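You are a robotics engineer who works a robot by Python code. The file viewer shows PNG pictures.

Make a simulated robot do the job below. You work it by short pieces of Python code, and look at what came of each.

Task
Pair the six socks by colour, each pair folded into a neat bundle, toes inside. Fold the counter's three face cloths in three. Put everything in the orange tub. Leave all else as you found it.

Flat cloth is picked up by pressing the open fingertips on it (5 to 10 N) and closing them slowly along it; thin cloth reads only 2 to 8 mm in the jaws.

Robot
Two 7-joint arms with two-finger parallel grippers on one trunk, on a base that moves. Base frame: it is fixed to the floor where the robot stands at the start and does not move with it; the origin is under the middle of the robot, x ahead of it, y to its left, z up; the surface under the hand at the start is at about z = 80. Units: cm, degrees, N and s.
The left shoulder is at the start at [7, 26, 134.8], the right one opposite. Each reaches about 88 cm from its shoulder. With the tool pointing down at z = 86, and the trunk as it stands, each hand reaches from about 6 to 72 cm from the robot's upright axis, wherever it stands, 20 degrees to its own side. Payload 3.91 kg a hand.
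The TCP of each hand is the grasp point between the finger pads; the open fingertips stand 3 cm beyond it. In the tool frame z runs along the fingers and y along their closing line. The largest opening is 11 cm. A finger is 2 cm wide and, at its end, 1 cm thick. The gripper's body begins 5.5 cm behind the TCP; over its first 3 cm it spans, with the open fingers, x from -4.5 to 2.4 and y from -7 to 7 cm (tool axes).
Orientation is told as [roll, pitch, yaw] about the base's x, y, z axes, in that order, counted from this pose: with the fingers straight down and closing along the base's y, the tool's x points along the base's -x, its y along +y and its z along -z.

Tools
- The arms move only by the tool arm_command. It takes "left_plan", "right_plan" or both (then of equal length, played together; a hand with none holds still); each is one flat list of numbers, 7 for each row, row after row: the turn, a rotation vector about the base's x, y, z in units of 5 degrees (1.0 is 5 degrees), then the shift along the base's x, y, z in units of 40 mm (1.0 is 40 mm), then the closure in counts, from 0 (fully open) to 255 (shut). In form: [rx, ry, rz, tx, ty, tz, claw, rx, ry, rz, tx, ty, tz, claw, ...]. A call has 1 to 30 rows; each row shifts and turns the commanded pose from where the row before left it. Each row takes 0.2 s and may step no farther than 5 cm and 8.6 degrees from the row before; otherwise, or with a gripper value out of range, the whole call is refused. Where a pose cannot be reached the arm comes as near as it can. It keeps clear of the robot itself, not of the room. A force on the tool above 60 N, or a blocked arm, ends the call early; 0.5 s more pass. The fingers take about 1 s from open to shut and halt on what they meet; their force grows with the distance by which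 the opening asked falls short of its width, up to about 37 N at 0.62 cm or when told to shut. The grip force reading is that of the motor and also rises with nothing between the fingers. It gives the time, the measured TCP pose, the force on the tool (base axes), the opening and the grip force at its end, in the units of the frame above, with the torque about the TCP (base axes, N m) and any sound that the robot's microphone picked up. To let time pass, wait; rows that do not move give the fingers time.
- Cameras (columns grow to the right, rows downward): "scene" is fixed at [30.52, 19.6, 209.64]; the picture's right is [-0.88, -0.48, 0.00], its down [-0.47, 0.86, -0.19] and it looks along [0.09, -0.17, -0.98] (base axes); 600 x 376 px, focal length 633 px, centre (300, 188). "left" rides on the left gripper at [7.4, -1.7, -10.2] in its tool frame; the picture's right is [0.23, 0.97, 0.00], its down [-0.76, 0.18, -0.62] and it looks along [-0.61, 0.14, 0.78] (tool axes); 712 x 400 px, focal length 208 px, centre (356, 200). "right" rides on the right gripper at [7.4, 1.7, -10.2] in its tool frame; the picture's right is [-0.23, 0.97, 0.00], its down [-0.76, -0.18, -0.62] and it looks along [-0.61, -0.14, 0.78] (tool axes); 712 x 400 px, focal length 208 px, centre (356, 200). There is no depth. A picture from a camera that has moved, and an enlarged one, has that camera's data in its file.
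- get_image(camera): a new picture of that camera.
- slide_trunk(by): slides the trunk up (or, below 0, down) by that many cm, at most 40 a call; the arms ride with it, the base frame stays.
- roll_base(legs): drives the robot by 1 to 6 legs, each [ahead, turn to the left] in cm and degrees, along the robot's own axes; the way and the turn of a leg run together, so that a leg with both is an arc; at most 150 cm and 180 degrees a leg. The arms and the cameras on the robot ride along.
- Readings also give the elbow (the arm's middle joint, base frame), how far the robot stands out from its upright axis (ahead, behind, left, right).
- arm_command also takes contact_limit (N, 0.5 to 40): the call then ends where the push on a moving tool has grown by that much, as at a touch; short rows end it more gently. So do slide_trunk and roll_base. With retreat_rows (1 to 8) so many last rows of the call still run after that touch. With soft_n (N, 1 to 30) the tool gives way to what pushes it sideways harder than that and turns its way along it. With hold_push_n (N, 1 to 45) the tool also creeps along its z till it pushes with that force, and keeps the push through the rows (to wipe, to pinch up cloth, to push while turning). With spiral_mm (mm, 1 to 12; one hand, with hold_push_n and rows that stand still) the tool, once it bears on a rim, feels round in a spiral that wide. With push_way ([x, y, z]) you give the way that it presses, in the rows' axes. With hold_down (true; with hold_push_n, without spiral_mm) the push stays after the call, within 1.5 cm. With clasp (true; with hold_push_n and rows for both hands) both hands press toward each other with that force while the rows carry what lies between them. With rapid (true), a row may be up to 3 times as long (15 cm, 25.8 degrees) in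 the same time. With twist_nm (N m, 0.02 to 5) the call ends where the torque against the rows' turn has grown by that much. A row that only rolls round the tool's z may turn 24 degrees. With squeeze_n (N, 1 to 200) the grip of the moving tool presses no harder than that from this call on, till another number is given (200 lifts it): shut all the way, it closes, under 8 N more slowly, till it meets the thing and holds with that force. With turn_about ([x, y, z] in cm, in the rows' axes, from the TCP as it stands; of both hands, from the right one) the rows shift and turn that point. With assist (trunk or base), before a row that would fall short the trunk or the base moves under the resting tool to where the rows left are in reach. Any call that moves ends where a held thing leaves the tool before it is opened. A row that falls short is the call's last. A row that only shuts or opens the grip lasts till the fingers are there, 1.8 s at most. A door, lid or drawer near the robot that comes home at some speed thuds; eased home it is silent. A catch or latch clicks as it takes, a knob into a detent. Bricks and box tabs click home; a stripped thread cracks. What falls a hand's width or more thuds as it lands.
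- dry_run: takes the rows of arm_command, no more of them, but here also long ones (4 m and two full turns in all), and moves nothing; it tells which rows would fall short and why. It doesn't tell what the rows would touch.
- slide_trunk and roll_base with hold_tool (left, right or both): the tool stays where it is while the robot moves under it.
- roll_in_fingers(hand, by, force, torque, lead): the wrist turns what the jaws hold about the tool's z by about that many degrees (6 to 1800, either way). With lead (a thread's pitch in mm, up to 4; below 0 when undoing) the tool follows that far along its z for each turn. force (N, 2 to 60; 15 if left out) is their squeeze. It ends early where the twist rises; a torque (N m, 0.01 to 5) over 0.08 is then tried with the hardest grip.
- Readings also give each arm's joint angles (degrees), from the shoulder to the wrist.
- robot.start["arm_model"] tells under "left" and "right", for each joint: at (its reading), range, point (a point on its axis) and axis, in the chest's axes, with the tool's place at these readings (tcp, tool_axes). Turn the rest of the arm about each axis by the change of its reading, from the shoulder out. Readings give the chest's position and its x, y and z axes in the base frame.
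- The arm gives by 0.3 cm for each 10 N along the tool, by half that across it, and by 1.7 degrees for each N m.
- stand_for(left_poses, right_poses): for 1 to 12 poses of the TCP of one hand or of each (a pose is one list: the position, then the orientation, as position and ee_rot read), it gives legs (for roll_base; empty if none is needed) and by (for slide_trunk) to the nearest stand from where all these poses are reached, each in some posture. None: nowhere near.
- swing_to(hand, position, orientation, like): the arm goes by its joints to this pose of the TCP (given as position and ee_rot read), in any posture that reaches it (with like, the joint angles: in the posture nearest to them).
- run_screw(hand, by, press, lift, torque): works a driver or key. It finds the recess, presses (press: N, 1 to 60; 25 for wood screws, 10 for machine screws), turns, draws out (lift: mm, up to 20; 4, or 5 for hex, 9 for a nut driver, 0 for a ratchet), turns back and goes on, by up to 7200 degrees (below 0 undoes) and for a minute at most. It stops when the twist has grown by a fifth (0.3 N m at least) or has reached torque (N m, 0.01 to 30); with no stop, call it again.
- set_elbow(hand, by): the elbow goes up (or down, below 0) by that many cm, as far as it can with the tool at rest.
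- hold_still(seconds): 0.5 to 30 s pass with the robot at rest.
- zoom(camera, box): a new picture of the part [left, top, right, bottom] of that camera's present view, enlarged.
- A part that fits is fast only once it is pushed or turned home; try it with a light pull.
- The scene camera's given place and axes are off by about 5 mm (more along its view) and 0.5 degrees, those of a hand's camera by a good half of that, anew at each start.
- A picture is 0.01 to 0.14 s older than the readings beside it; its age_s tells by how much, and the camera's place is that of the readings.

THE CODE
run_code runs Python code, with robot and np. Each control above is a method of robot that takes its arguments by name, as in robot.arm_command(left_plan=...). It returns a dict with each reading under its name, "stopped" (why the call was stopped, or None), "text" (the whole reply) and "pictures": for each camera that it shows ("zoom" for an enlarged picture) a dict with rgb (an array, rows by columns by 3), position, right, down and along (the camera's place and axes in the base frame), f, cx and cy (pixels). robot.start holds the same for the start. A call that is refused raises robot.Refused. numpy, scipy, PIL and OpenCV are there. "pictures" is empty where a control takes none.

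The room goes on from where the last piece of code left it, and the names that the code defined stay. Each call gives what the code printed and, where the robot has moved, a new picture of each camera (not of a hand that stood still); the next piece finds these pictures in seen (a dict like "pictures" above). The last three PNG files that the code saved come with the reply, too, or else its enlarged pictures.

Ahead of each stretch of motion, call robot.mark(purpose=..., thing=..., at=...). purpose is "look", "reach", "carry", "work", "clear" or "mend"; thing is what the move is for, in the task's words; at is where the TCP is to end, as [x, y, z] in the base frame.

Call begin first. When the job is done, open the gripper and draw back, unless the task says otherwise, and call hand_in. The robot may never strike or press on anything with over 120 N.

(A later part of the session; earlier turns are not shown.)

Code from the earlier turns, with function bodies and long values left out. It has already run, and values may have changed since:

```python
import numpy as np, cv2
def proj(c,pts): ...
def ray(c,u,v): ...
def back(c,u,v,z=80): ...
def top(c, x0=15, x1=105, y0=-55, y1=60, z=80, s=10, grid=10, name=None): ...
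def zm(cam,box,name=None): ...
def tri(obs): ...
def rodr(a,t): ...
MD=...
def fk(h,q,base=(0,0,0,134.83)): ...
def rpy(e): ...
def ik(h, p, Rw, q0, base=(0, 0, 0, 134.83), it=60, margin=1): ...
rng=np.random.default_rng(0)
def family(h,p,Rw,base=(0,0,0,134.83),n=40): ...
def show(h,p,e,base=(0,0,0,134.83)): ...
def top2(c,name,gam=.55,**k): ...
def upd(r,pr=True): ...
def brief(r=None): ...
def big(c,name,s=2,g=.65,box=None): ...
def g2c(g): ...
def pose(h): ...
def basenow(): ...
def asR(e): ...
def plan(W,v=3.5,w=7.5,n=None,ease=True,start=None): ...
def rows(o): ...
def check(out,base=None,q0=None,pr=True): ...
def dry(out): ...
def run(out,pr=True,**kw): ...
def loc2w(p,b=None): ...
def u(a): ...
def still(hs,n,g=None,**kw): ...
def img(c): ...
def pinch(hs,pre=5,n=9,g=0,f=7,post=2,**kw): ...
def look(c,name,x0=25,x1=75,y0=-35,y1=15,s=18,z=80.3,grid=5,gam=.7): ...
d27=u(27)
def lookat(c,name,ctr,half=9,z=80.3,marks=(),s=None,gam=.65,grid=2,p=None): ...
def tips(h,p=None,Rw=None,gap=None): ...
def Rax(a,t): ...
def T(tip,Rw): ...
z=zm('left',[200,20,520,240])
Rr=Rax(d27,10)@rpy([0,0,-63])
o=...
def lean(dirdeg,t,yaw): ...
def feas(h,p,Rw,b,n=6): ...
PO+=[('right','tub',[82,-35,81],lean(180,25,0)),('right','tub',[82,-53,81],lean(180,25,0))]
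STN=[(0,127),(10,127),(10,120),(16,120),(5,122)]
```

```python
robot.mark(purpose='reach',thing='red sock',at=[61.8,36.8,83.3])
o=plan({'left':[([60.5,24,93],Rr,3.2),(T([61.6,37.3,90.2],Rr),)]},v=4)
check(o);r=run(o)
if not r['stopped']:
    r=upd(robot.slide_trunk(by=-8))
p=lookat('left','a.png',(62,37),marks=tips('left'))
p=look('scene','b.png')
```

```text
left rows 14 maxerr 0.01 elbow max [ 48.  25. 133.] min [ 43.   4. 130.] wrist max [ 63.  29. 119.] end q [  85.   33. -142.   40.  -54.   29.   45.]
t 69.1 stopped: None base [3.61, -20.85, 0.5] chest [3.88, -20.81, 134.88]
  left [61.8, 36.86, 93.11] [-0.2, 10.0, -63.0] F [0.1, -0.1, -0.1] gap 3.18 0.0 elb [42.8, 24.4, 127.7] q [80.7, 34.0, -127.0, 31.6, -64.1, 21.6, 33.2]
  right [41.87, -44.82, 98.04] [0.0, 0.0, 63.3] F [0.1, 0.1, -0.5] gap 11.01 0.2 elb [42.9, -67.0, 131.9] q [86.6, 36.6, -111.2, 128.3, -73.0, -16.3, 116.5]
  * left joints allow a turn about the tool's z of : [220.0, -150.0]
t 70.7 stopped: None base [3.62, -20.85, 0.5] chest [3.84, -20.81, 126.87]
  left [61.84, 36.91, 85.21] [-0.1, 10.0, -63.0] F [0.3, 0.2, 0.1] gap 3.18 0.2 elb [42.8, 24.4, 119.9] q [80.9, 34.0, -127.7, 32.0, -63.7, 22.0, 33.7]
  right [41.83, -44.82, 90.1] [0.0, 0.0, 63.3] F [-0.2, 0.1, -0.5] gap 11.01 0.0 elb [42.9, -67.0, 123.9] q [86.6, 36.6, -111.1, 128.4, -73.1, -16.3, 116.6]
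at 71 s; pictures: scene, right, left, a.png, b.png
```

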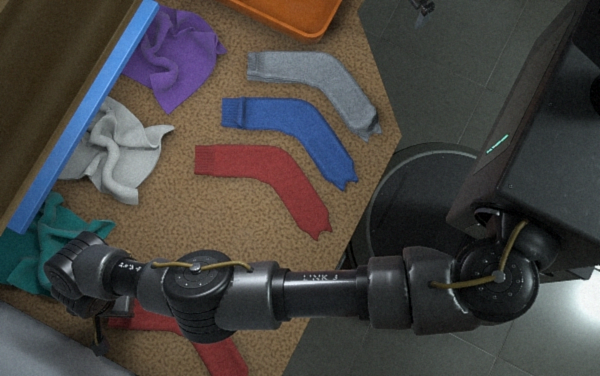

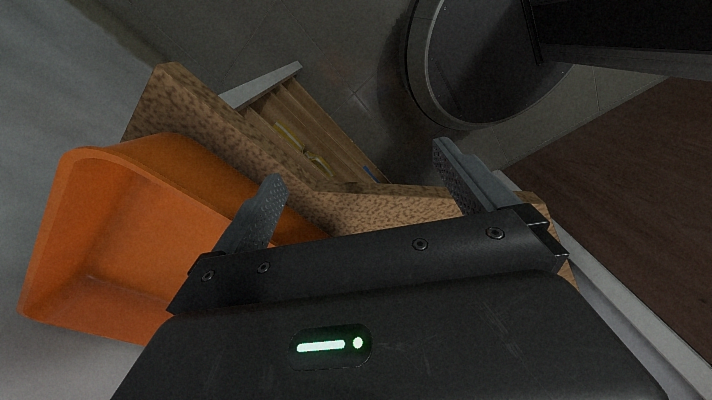

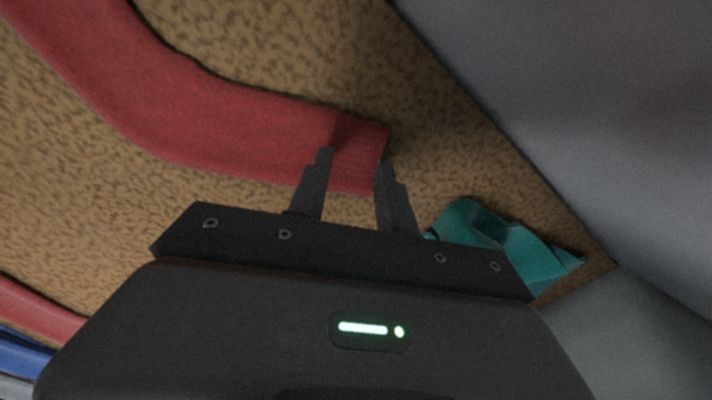

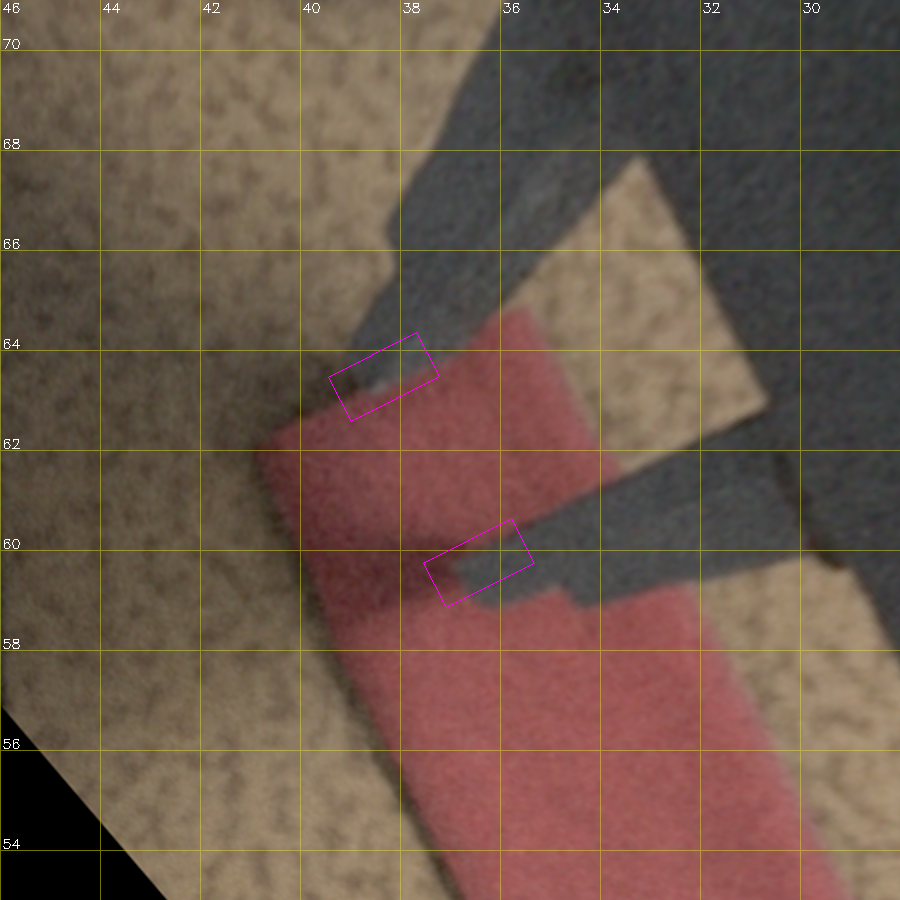

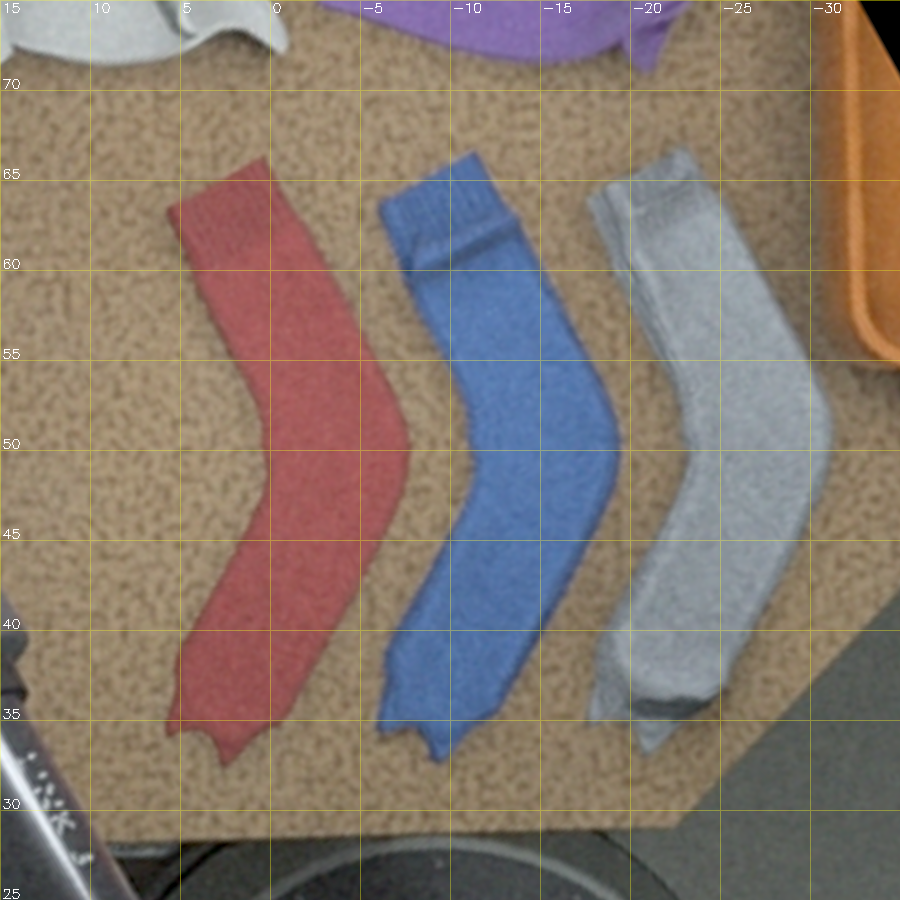

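```python
o=plan({'left':[(T([61.5,37.2,80.75],Rr),Rr,3.2)]},v=1,ease=False)
r=run(o,pr=False)
r=pinch('left',pre=5,n=7)
z=zm('left',[290,100,420,200]);big(z,'a.png',s=2)
for ld,lt,yw in((0,20,-50),(20,20,-40),(-20,25,-40)):
    Rd=lean(ld,lt,yw)
    o=plan({'left':[([55,29,93],Rr),([48,18,105],[0,0,-60]),(T([42,7,111],lean(ld,lt*.6,yw)),lean(ld,lt*.6,yw)),(T([33.5,0.5,111],Rd),Rd),(T([35,-1.5,107.7],Rd),Rd)]},v=3.5)
    check(o);dry(o)
```

```text
t 76.0 stopped: None base [3.62, -20.85, 0.5] chest [3.8, -20.89, 126.87]
  left [61.78, 36.78, 83.31] [0.3, 9.8, -62.8] F [1.2, 0.6, 6.9] gap 0.21 37.4 elb [42.9, 23.5, 118.0] q [77.9, 32.4, -128.1, 28.0, -61.7, 23.6, 33.6]
  right [41.79, -44.87, 90.06] [0.0, -0.1, 63.3] F [-0.2, -0.1, -0.4] gap 11.01 0.1 elb [42.9, -67.0, 123.8] q [86.6, 36.6, -111.1, 128.3, -73.1, -16.3, 116.6]
  * left_mean force : [0.04, 0.05, 6.26]
  * right_mean force : [0.01, 0.08, -0.53]
  * left joints allow a turn about the tool's z of : [220.0, -150.0]
left rows 20 maxerr 0.02 elbow max [ 43.  35. 143.] min [ 32.  23. 118.] wrist max [ 63.  30. 140.] end q [ 115.   31. -102.  135.  -70.   35.  146.]
dry: every row is in reach
left rows 20 maxerr 0.02 elbow max [ 43.  35. 141.] min [ 32.  23. 118.] wrist max [ 63.  30. 140.] end q [ 113.   38. -100.  137.  -68.   33.  154.]
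dry: every row is in reach
left rows 20 maxerr 0.02 elbow max [ 43.  35. 144.] min [ 32.  18. 118.] wrist max [ 63.  30. 139.] end q [ 116.   24. -106.  131.  -73.   40.  155.]
dry: every row is in reach
at 76 s; pictures: scene, left, a.png
```

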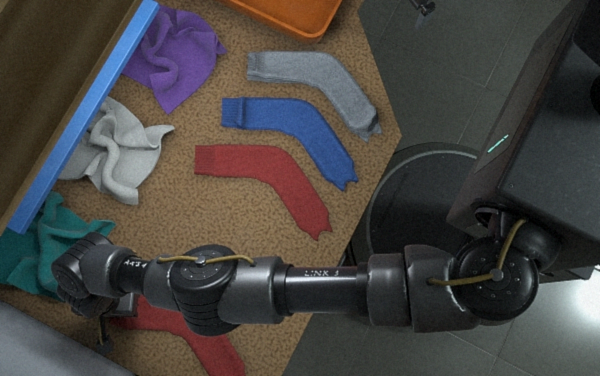

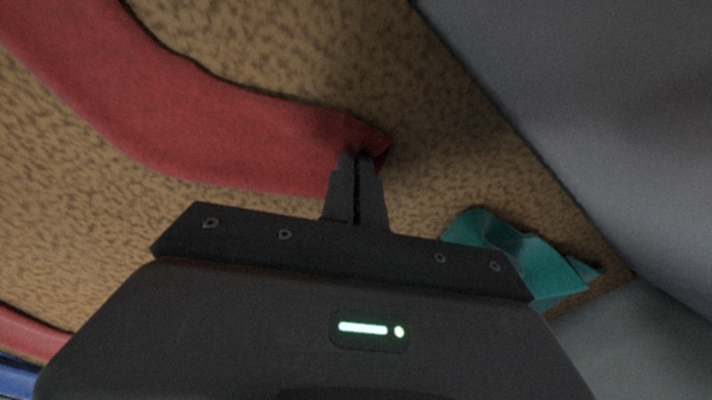

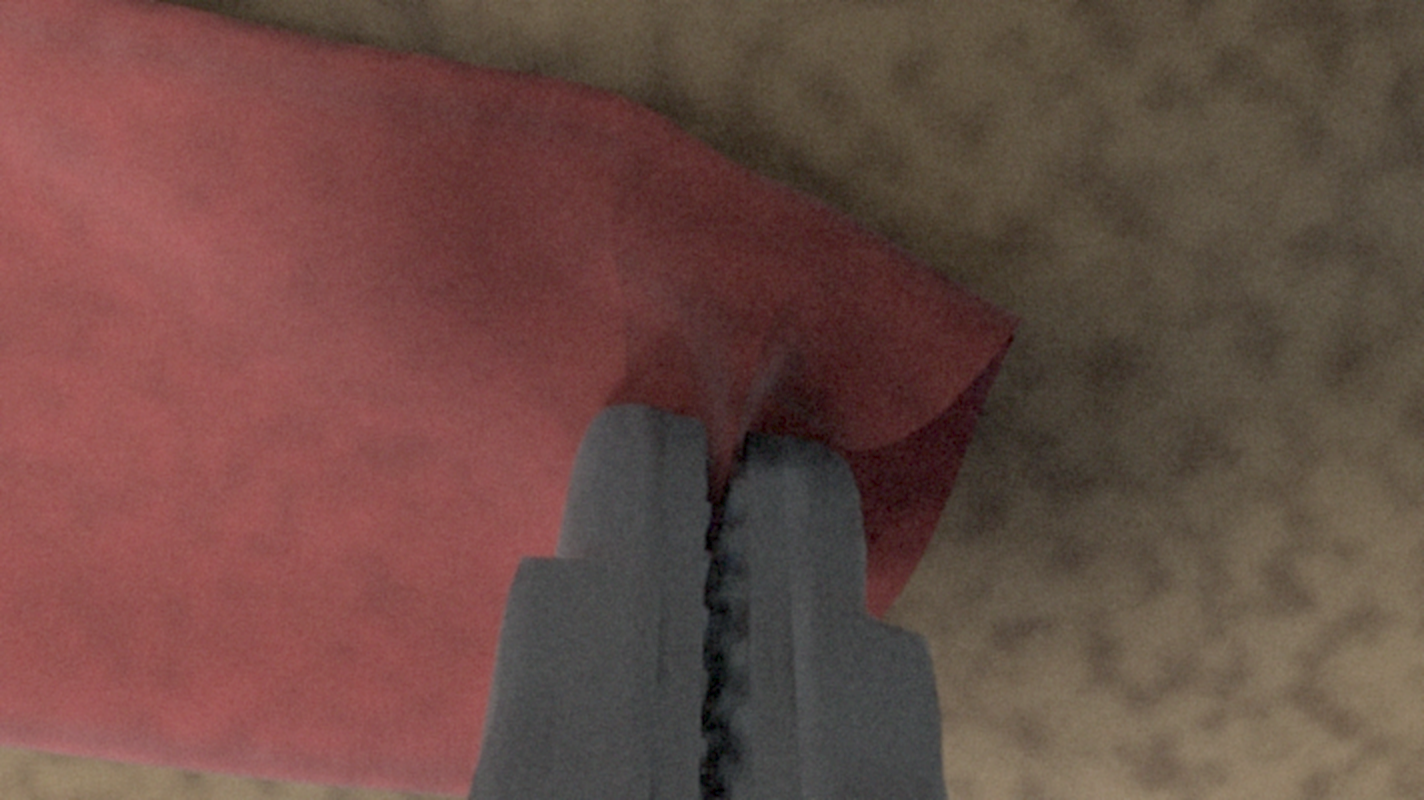

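```python
robot.mark(purpose='carry',thing='red sock onto its partner',at=[62.2,2.3,84.5])
Rd=lean(15,20,-35)
o=plan({'left':[([55,29,93],Rr),([48,18,105],[0,0,-58]),(T([42,7,111.5],lean(15,12,-45)),lean(15,12,-45)),(T([34,0.3,111.3],Rd),Rd)]},v=3.2)
check(o);r=run(o)
r=upd(robot.hold_still(seconds=.6),False)
z=zm('left',[230,0,470,200]);big(z,'a.png',s=2);ZL=z
```

```text
left rows 20 maxerr 0.02 elbow max [ 43.  35. 142.] min [ 32.  23. 118.] wrist max [ 63.  30. 140.] end q [119.  40. -99. 139. -69.  40. 159.]
t 80.5 stopped: None base [3.62, -20.85, 0.5] chest [3.86, -20.79, 126.85]
  left [34.87, 0.6, 113.79] [-15.9, 12.7, -37.1] F [0.4, 0.4, -0.2] gap 0.21 37.2 elb [36.6, 26.7, 144.7] q [126.7, 38.7, -110.2, 139.3, -60.4, 39.2, 159.0]
  right [41.83, -44.8, 90.06] [0.0, 0.0, 63.3] F [-0.1, 0.2, -0.4] gap 11.01 0.1 elb [42.9, -67.1, 123.8] q [86.4, 36.7, -110.8, 128.4, -73.3, -16.3, 116.6]
  * left joints allow a turn about the tool's z of : [330.0, -10.0]
at 82 s; pictures: scene, left, a.png
```

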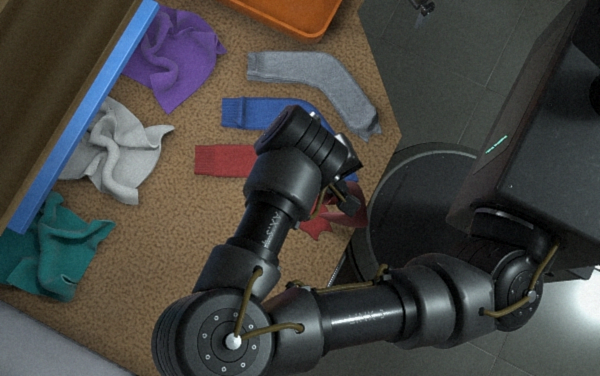

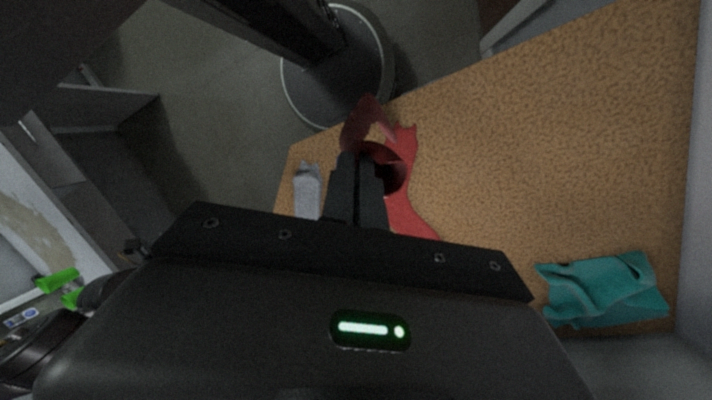

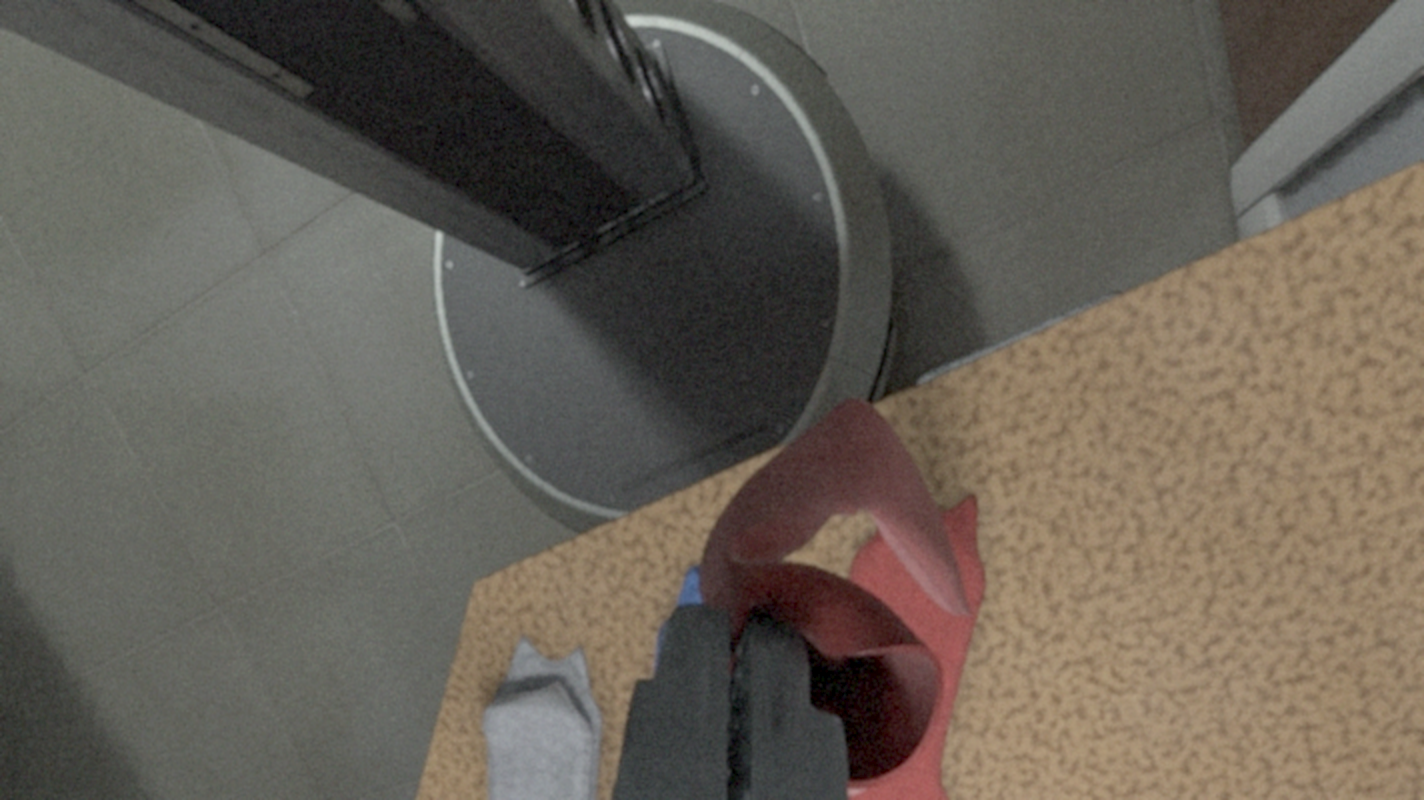

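```python
for nm,(a,b) in dict(toe=(962,610),inner=(865,512),heel=(855,402)).items():
    print(nm,[back(ZL,a/2,b/2,z).round(1) for z in (82,85,88,92,96,100)])
r=upd(robot.hold_still(seconds=1.0),False)
z=zm('left',[310,70,430,200]);big(z,'a.png',s=2);ZL=z
z=zm('scene',[280,150,400,260]);big(z,'b.png',s=2);ZS=z
```

```text
toe [array([39. ,  4.1, 82. ]), array([38.5,  4.1, 85. ]), array([38. ,  4.2, 88. ]), array([37.3,  4.2, 92. ]), array([36.6,  4.2, 96. ]), array([ 36. ,   4.2, 100. ])]
inner [array([32.9,  1. , 82. ]), array([32.8,  1.2, 85. ]), array([32.8,  1.4, 88. ]), array([32.6,  1.8, 92. ]), array([32.5,  2.1, 96. ]), array([ 32.4,   2.4, 100. ])]
heel [array([28.1,  2. , 82. ]), array([28.3,  2.1, 85. ]), array([28.6,  2.3, 88. ]), array([28.9,  2.5, 92. ]), array([29.2,  2.8, 96. ]), array([ 29.6,   3. , 100. ])]
at 88 s; pictures: scene, a.png, b.png
```

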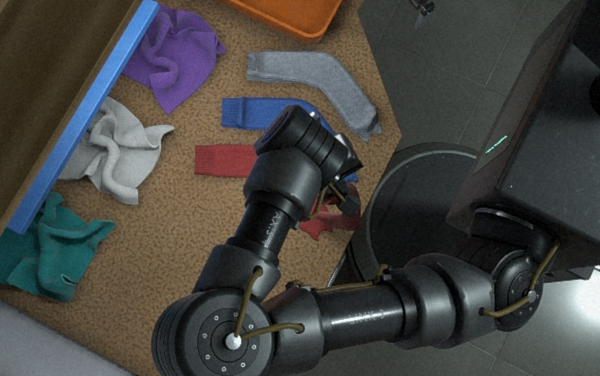

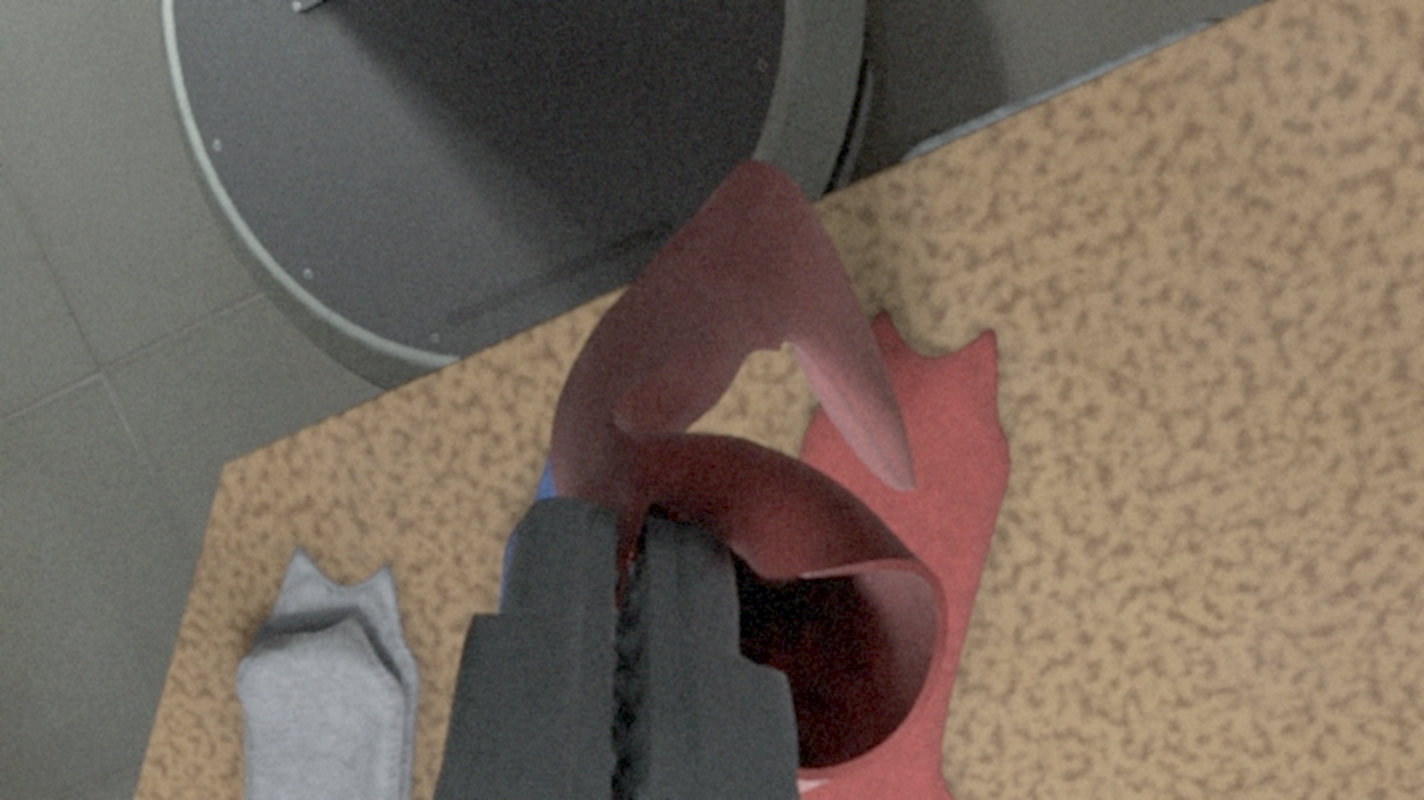

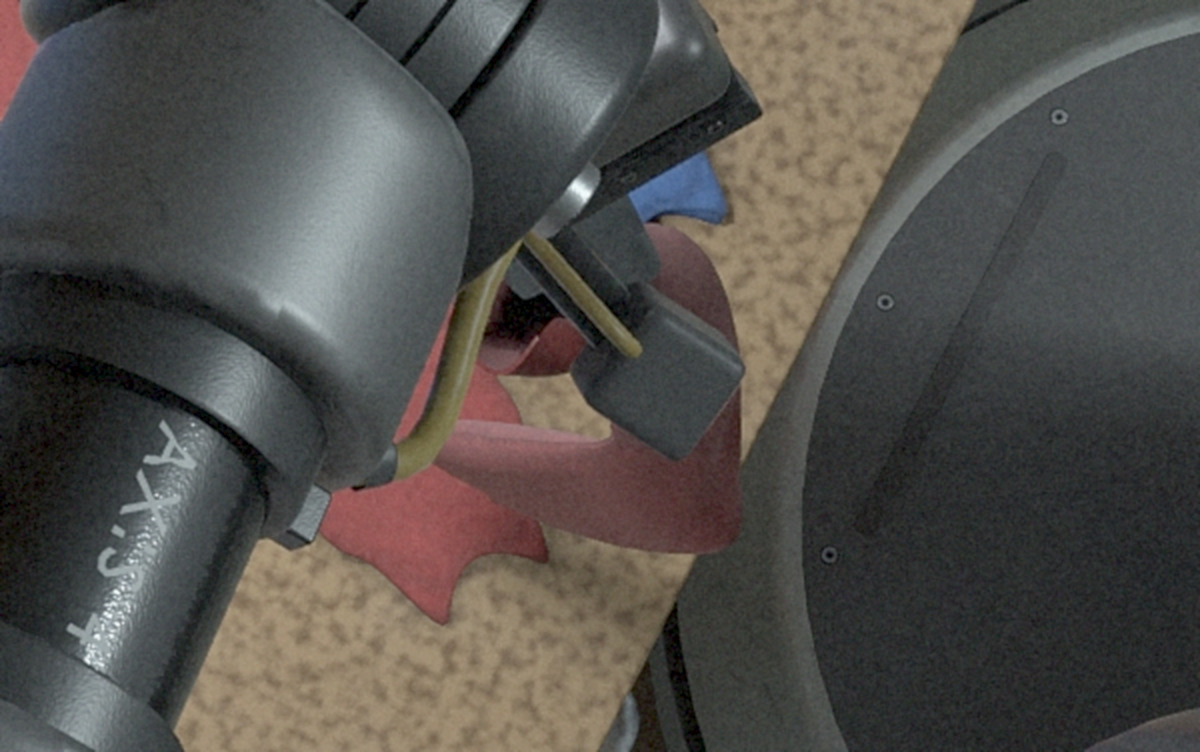

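```python
r=upd(robot.roll_base(legs=[[0,12]],hold_tool='right'))
p0,Rw0=pose('left');print('tip',p0-Rw0@[0,0,3])
Ra=lean(25,20,-25);Rb=lean(15,18,-30);Rc=lean(0,8,-42)
o=plan({'left':[(T([30,3,108],Ra),Ra),(T([32.5,-1.5,106.5],Rb),Rb),(T([41,-4.5,103.3],Rc),Rc)]},v=1.6)
check(o);dry(o)
z=zm('left',[310,70,430,200]);big(z,'a.png',s=2);ZL=z
```

```text
t 91.0 stopped: None base [3.77, -21.03, 11.6] chest [3.89, -20.8, 126.85]
  left [29.94, 6.39, 113.71] [-15.8, 12.7, -25.4] F [0.2, 0.2, -0.1] gap 0.21 36.8 elb [26.4, 32.3, 144.6] q [126.3, 38.7, -109.8, 139.3, -60.7, 39.0, 159.1]
  right [41.73, -45.03, 90.01] [0.0, -0.3, 63.2] F [0.0, 0.1, -0.2] gap 11.01 0.1 elb [46.6, -67.0, 123.3] q [84.8, 51.7, -113.0, 138.9, -73.7, -22.4, 123.1]
tip [ 29.01635374   5.92432971 110.89396933]
left rows 14 maxerr 0.01 elbow max [ 38.  32. 145.] min [ 26.  17. 142.] wrist max [ 42.  11. 139.] end q [ 116.   10. -113.  119.  -61.   22.  144.]
dry: every row is in reach
at 92 s; pictures: scene, left, a.png
```

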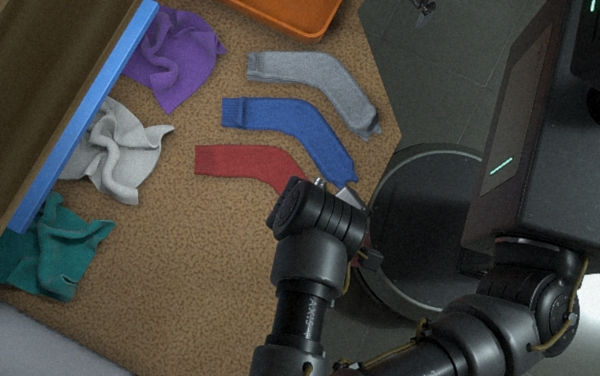

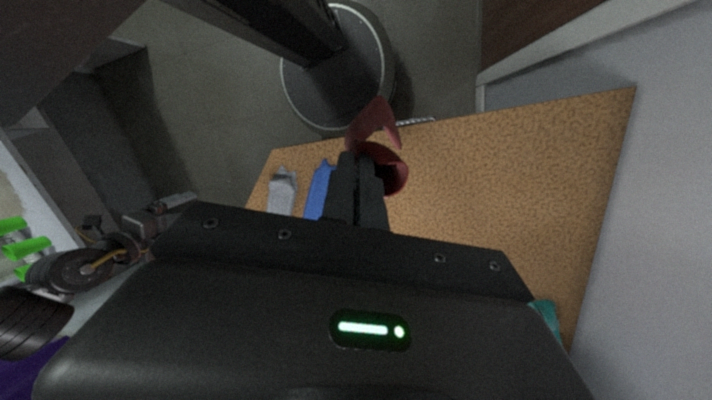

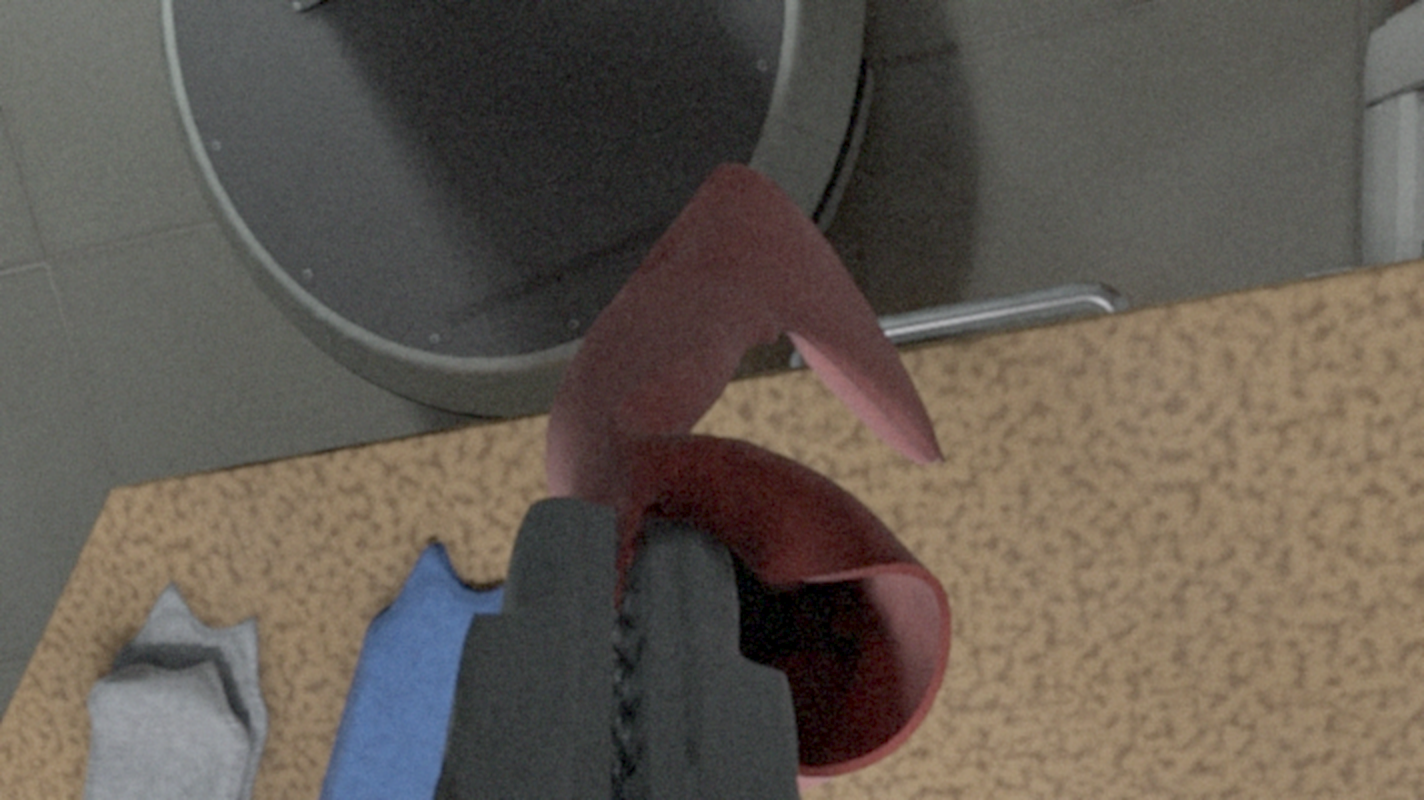

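```python
o=plan({'left':[(T([30,2.5,108.6],Ra),Ra),(T([32.5,-1.7,106.8],Rb),Rb),(T([41,-4.5,103.3],Rc),Rc)]},v=1.6)
r=run(o)
p=look('left','a.png',y0=-25,y1=25);z=zm('left',[250,0,500,200]);big(z,'b.png',s=2);p=look('scene','c.png',y0=-25,y1=25)
```

```text
t 95.9 stopped: None base [3.77, -21.03, 11.6] chest [3.9, -20.81, 126.88]
  left [41.46, -4.55, 106.21] [-5.2, 6.0, -42.3] F [-0.1, 0.3, -0.2] gap 0.21 37.3 elb [38.5, 16.7, 142.2] q [115.7, 9.8, -112.5, 118.5, -62.0, 22.0, 143.5]
  right [41.74, -45.02, 90.01] [0.0, -0.3, 63.2] F [0.0, 0.3, -0.5] gap 11.01 0.1 elb [46.6, -67.0, 123.3] q [84.8, 51.7, -113.0, 138.8, -73.6, -22.5, 123.0]
  * left joints allow a turn about the tool's z of : [320.0, -30.0]
at 96 s; pictures: scene, left, a.png, b.png, c.png
```

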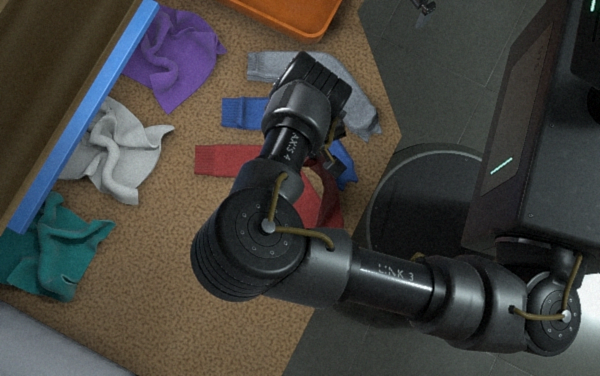

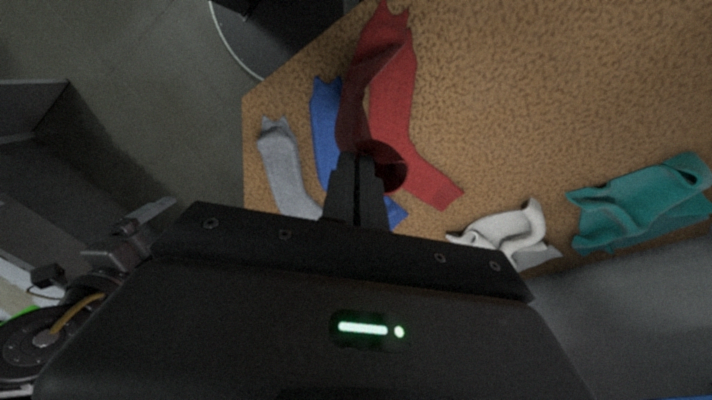

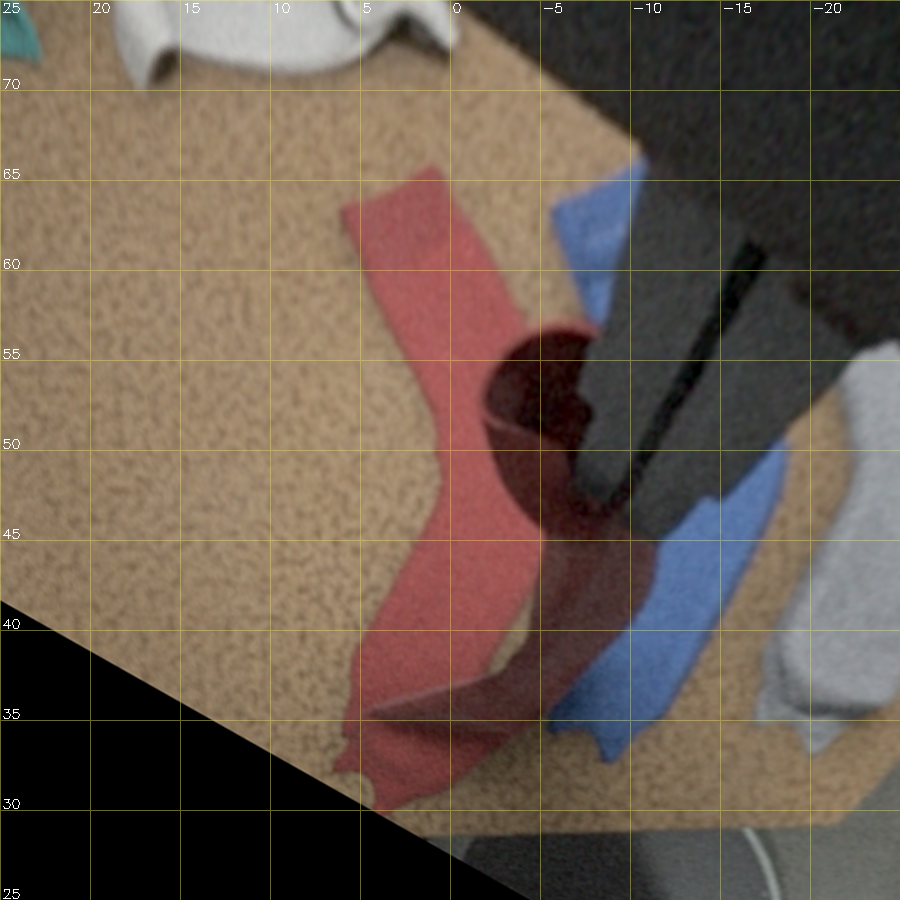

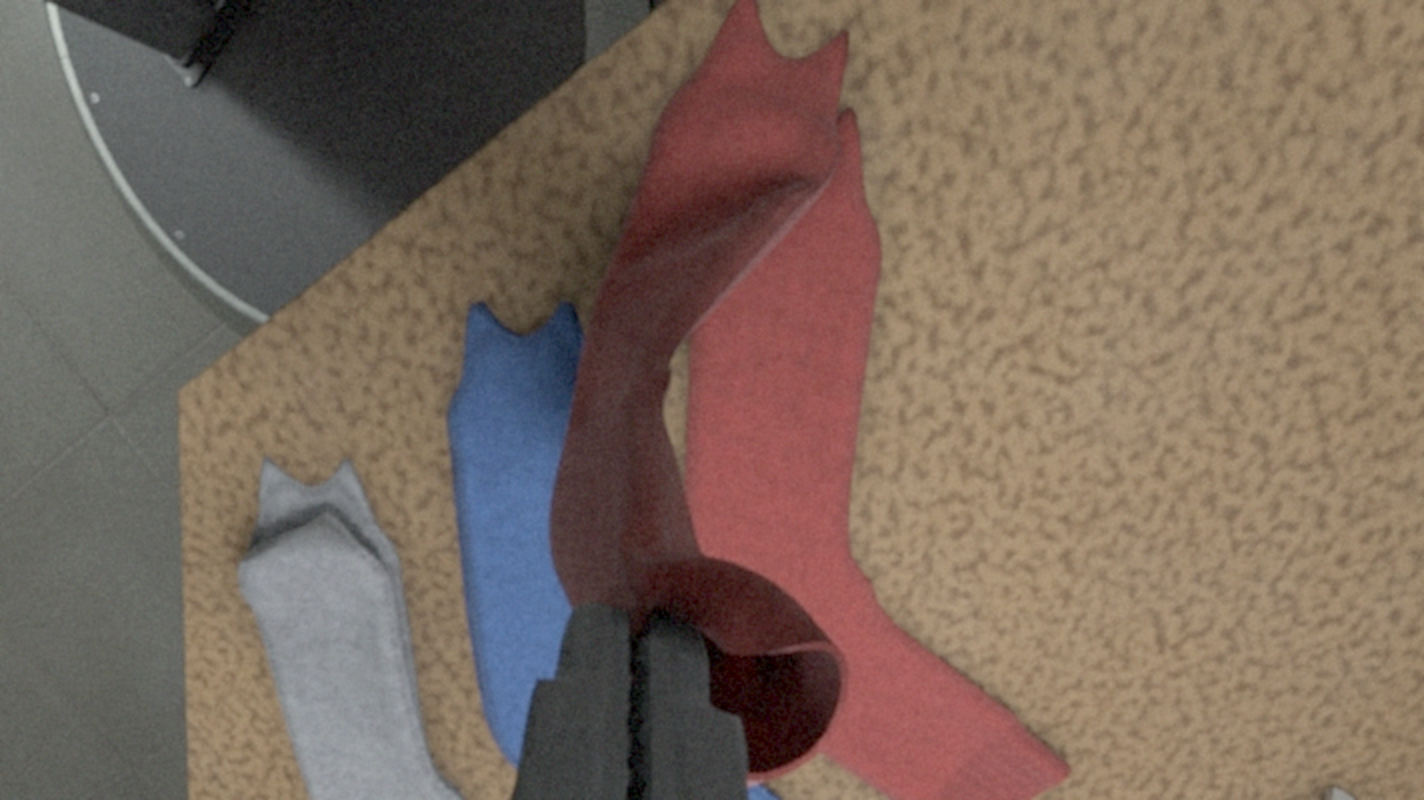

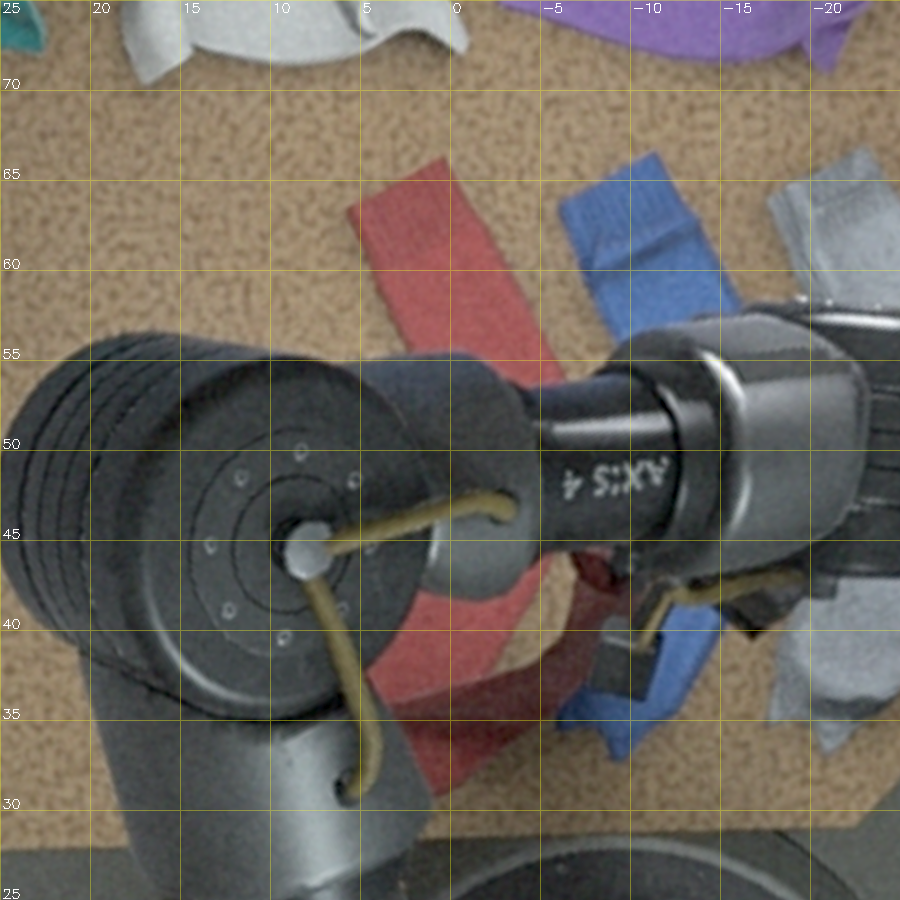

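```python
o=plan({'left':[([48.2,-3.2,101.3],[0,0,-52]),([56.2,-0.6,92.5],[0,0,-61]),([62.2,2.45,85.2],[0,0,-63])]},v=2)
check(o)
r=run(o)
p=look('left','a.png',y0=-25,y1=25);p=look('scene','b.png',y0=-25,y1=25);z=zm('left',[230,60,470,230]);big(z,'c.png',s=2)
```

```text
left rows 17 maxerr 0.01 elbow max [ 43.  17. 142.] min [ 39.  11. 125.] wrist max [ 60.   1. 133.] end q [  90.   -1. -137.   59.  -48.   22.   85.]
t 100.1 stopped: None base [3.77, -21.03, 11.6] chest [3.89, -20.81, 126.84]
  left [62.16, 2.43, 85.26] [0.1, 0.1, -62.8] F [0.1, 0.4, 0.0] gap 0.21 36.4 elb [42.8, 11.4, 123.1] q [87.2, 0.1, -127.6, 56.1, -56.2, 17.2, 77.7]
  right [41.74, -45.02, 90.01] [0.0, -0.3, 63.2] F [-0.2, 0.1, -0.3] gap 11.01 0.0 elb [46.6, -67.0, 123.3] q [84.8, 51.7, -113.0, 138.9, -73.7, -22.4, 123.1]
  * left joints allow a turn about the tool's z of : [260.0, -120.0]
at 100 s; pictures: scene, left, a.png, b.png, c.png
```

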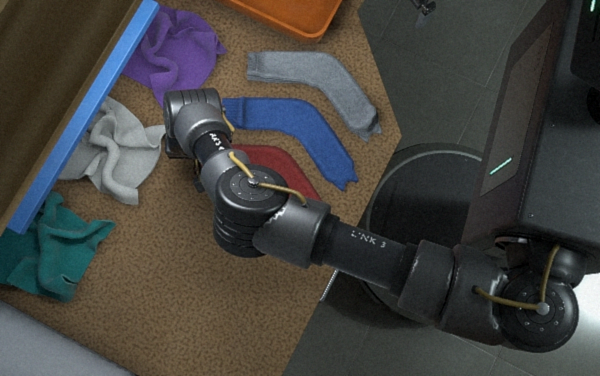

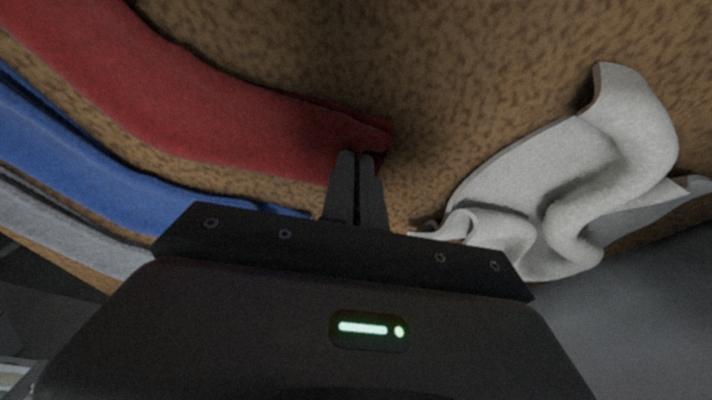

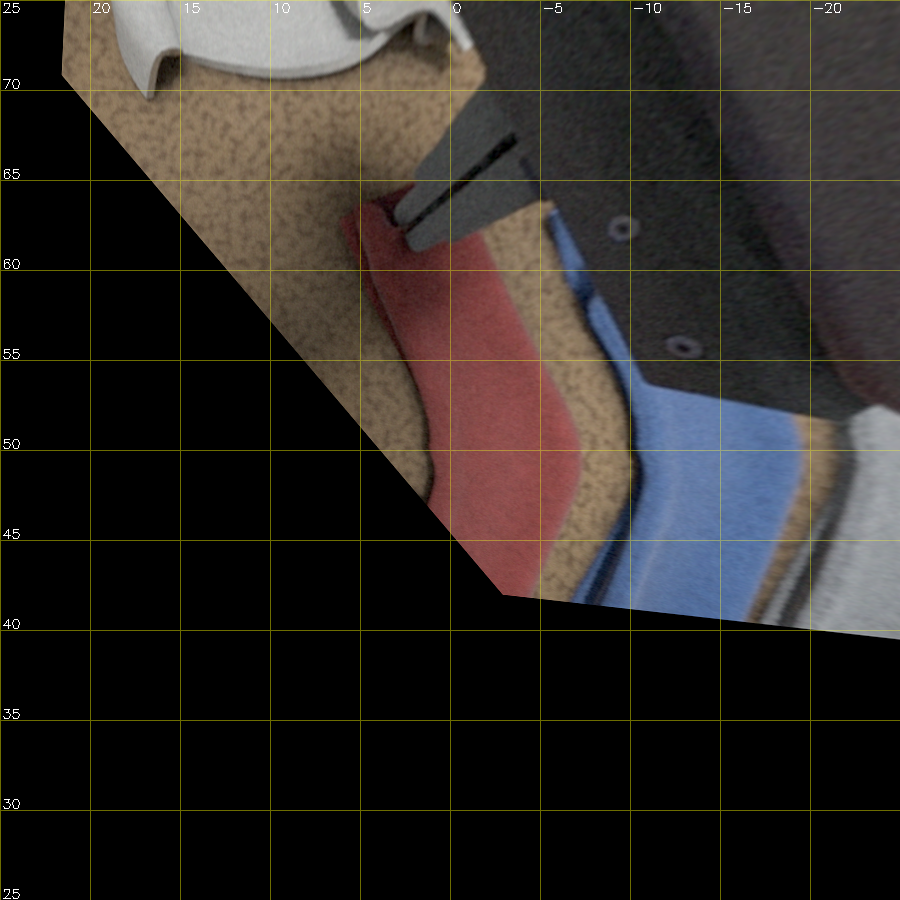

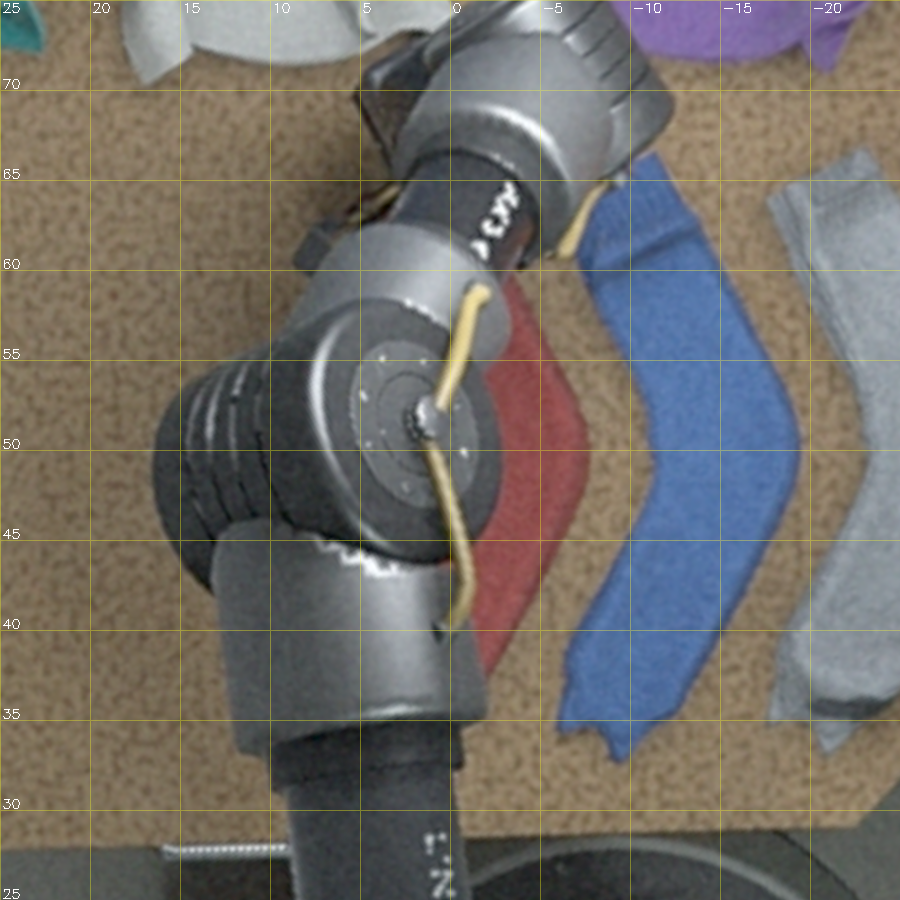

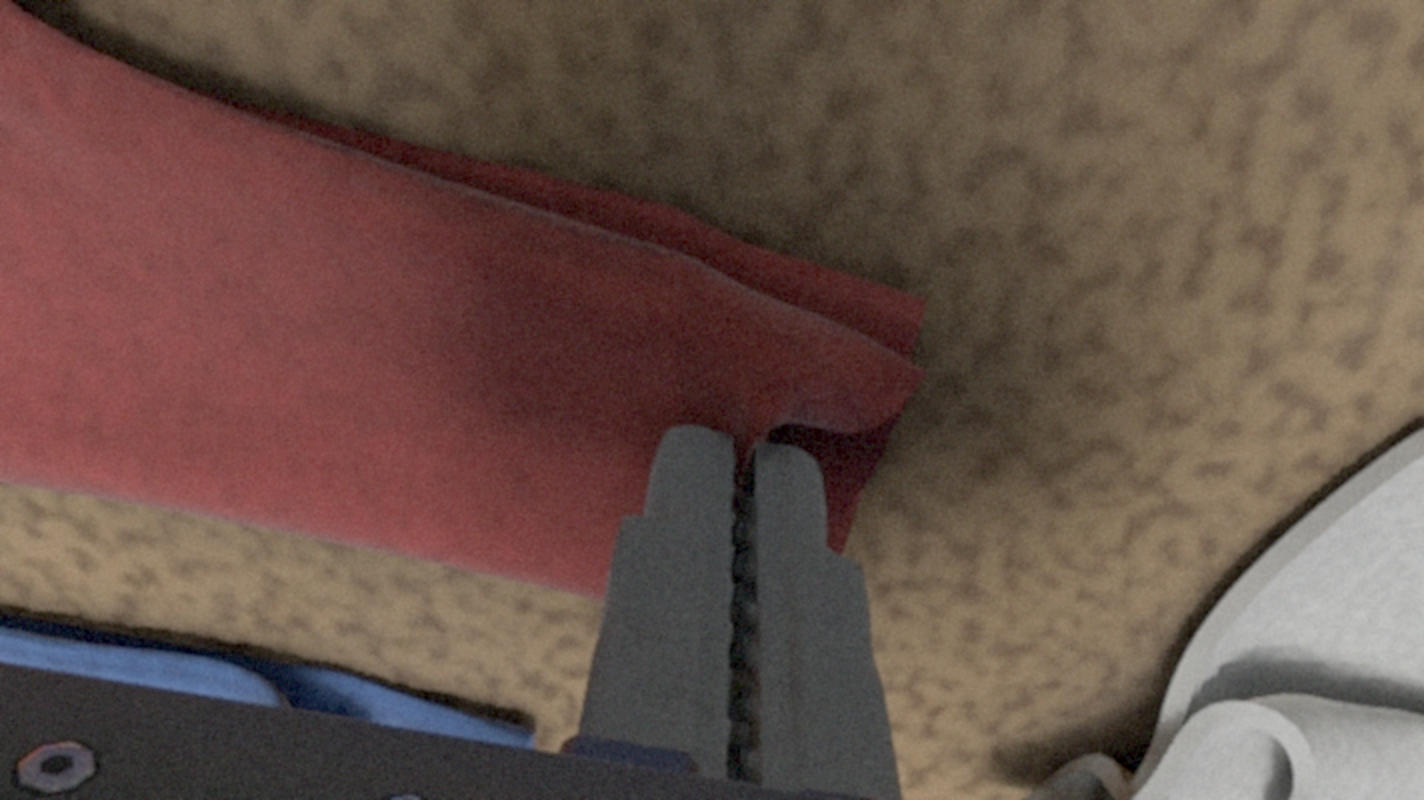

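```python
robot.mark(purpose='clear',thing='red sock',at=[58,4,90])
o=plan({'left':[([62.3,2.65,84.7],[0,0,-63],0.2),([62.4,2.7,84.6],None,1.0),([62.9,2.95,84.8],None,3.2)]},v=.6,ease=False)
r=run(o,pr=False)
def toefold(dy,l0=30,l1=35,endx=48.8,yo=0):
    D=np.array([-dy*0.028,dy,0])
    L=[([36.7,2.7,80.1],lean(153,l0,-27+yo)),([38,2,84.5],lean(153,l0*.5,-25+yo)),([42,.2,87.5],lean(-15,l1*.2,-15+yo)),([46.3,-.8,86],lean(-8,l1*.7,-8+yo)),([endx,-1.2,83.3],lean(-5,l1,-5+yo))]
    return [(T(np.array(p)+D,R_),R_) for p,R_ in L]
for l0,l1 in((30,35),(25,45)):
    F=toefold(0,l0,l1)
    o=plan({'left':[([61.5,3.2,88],[0,0,-63],4),([45,3.5,90],lean(153,15,-40),8),(F[0][0]+[0,0,2],F[0][1],8.5)]+F},v=4.5,w=8,ease=False)
    check(o);dry(o)
```

```text
left rows 18 maxerr 0.25 elbow max [ 43.  35. 127.] min [ 25.   1. 113.] wrist max [ 61.  14. 117.] end q [  81.  -17. -146.   38.  -80.   57.  120.]
dry: every row is in reach
left rows 18 maxerr 4.53 elbow max [ 43.  33. 127.] min [ 29.   1. 114.] wrist max [ 61.  11. 117.] end q [  85.  -14. -146.   50.  -69.   64.  132.]
dry: left hand would fall short: row 18 (row 18: joint 3, 5 at its end (1 is at the shoulder); short by 2.5 cm and 7.0 degrees; no clear posture reaches the last pose from here; it does with the base 10.0 cm ahead and 0.0 to the left; it does with the tool turned by [6.0, -11.0, -8.0] degrees about the base axes; with assist the robot looks for a place from which the rows are in reach)
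at 101 s; pictures: scene, left
```

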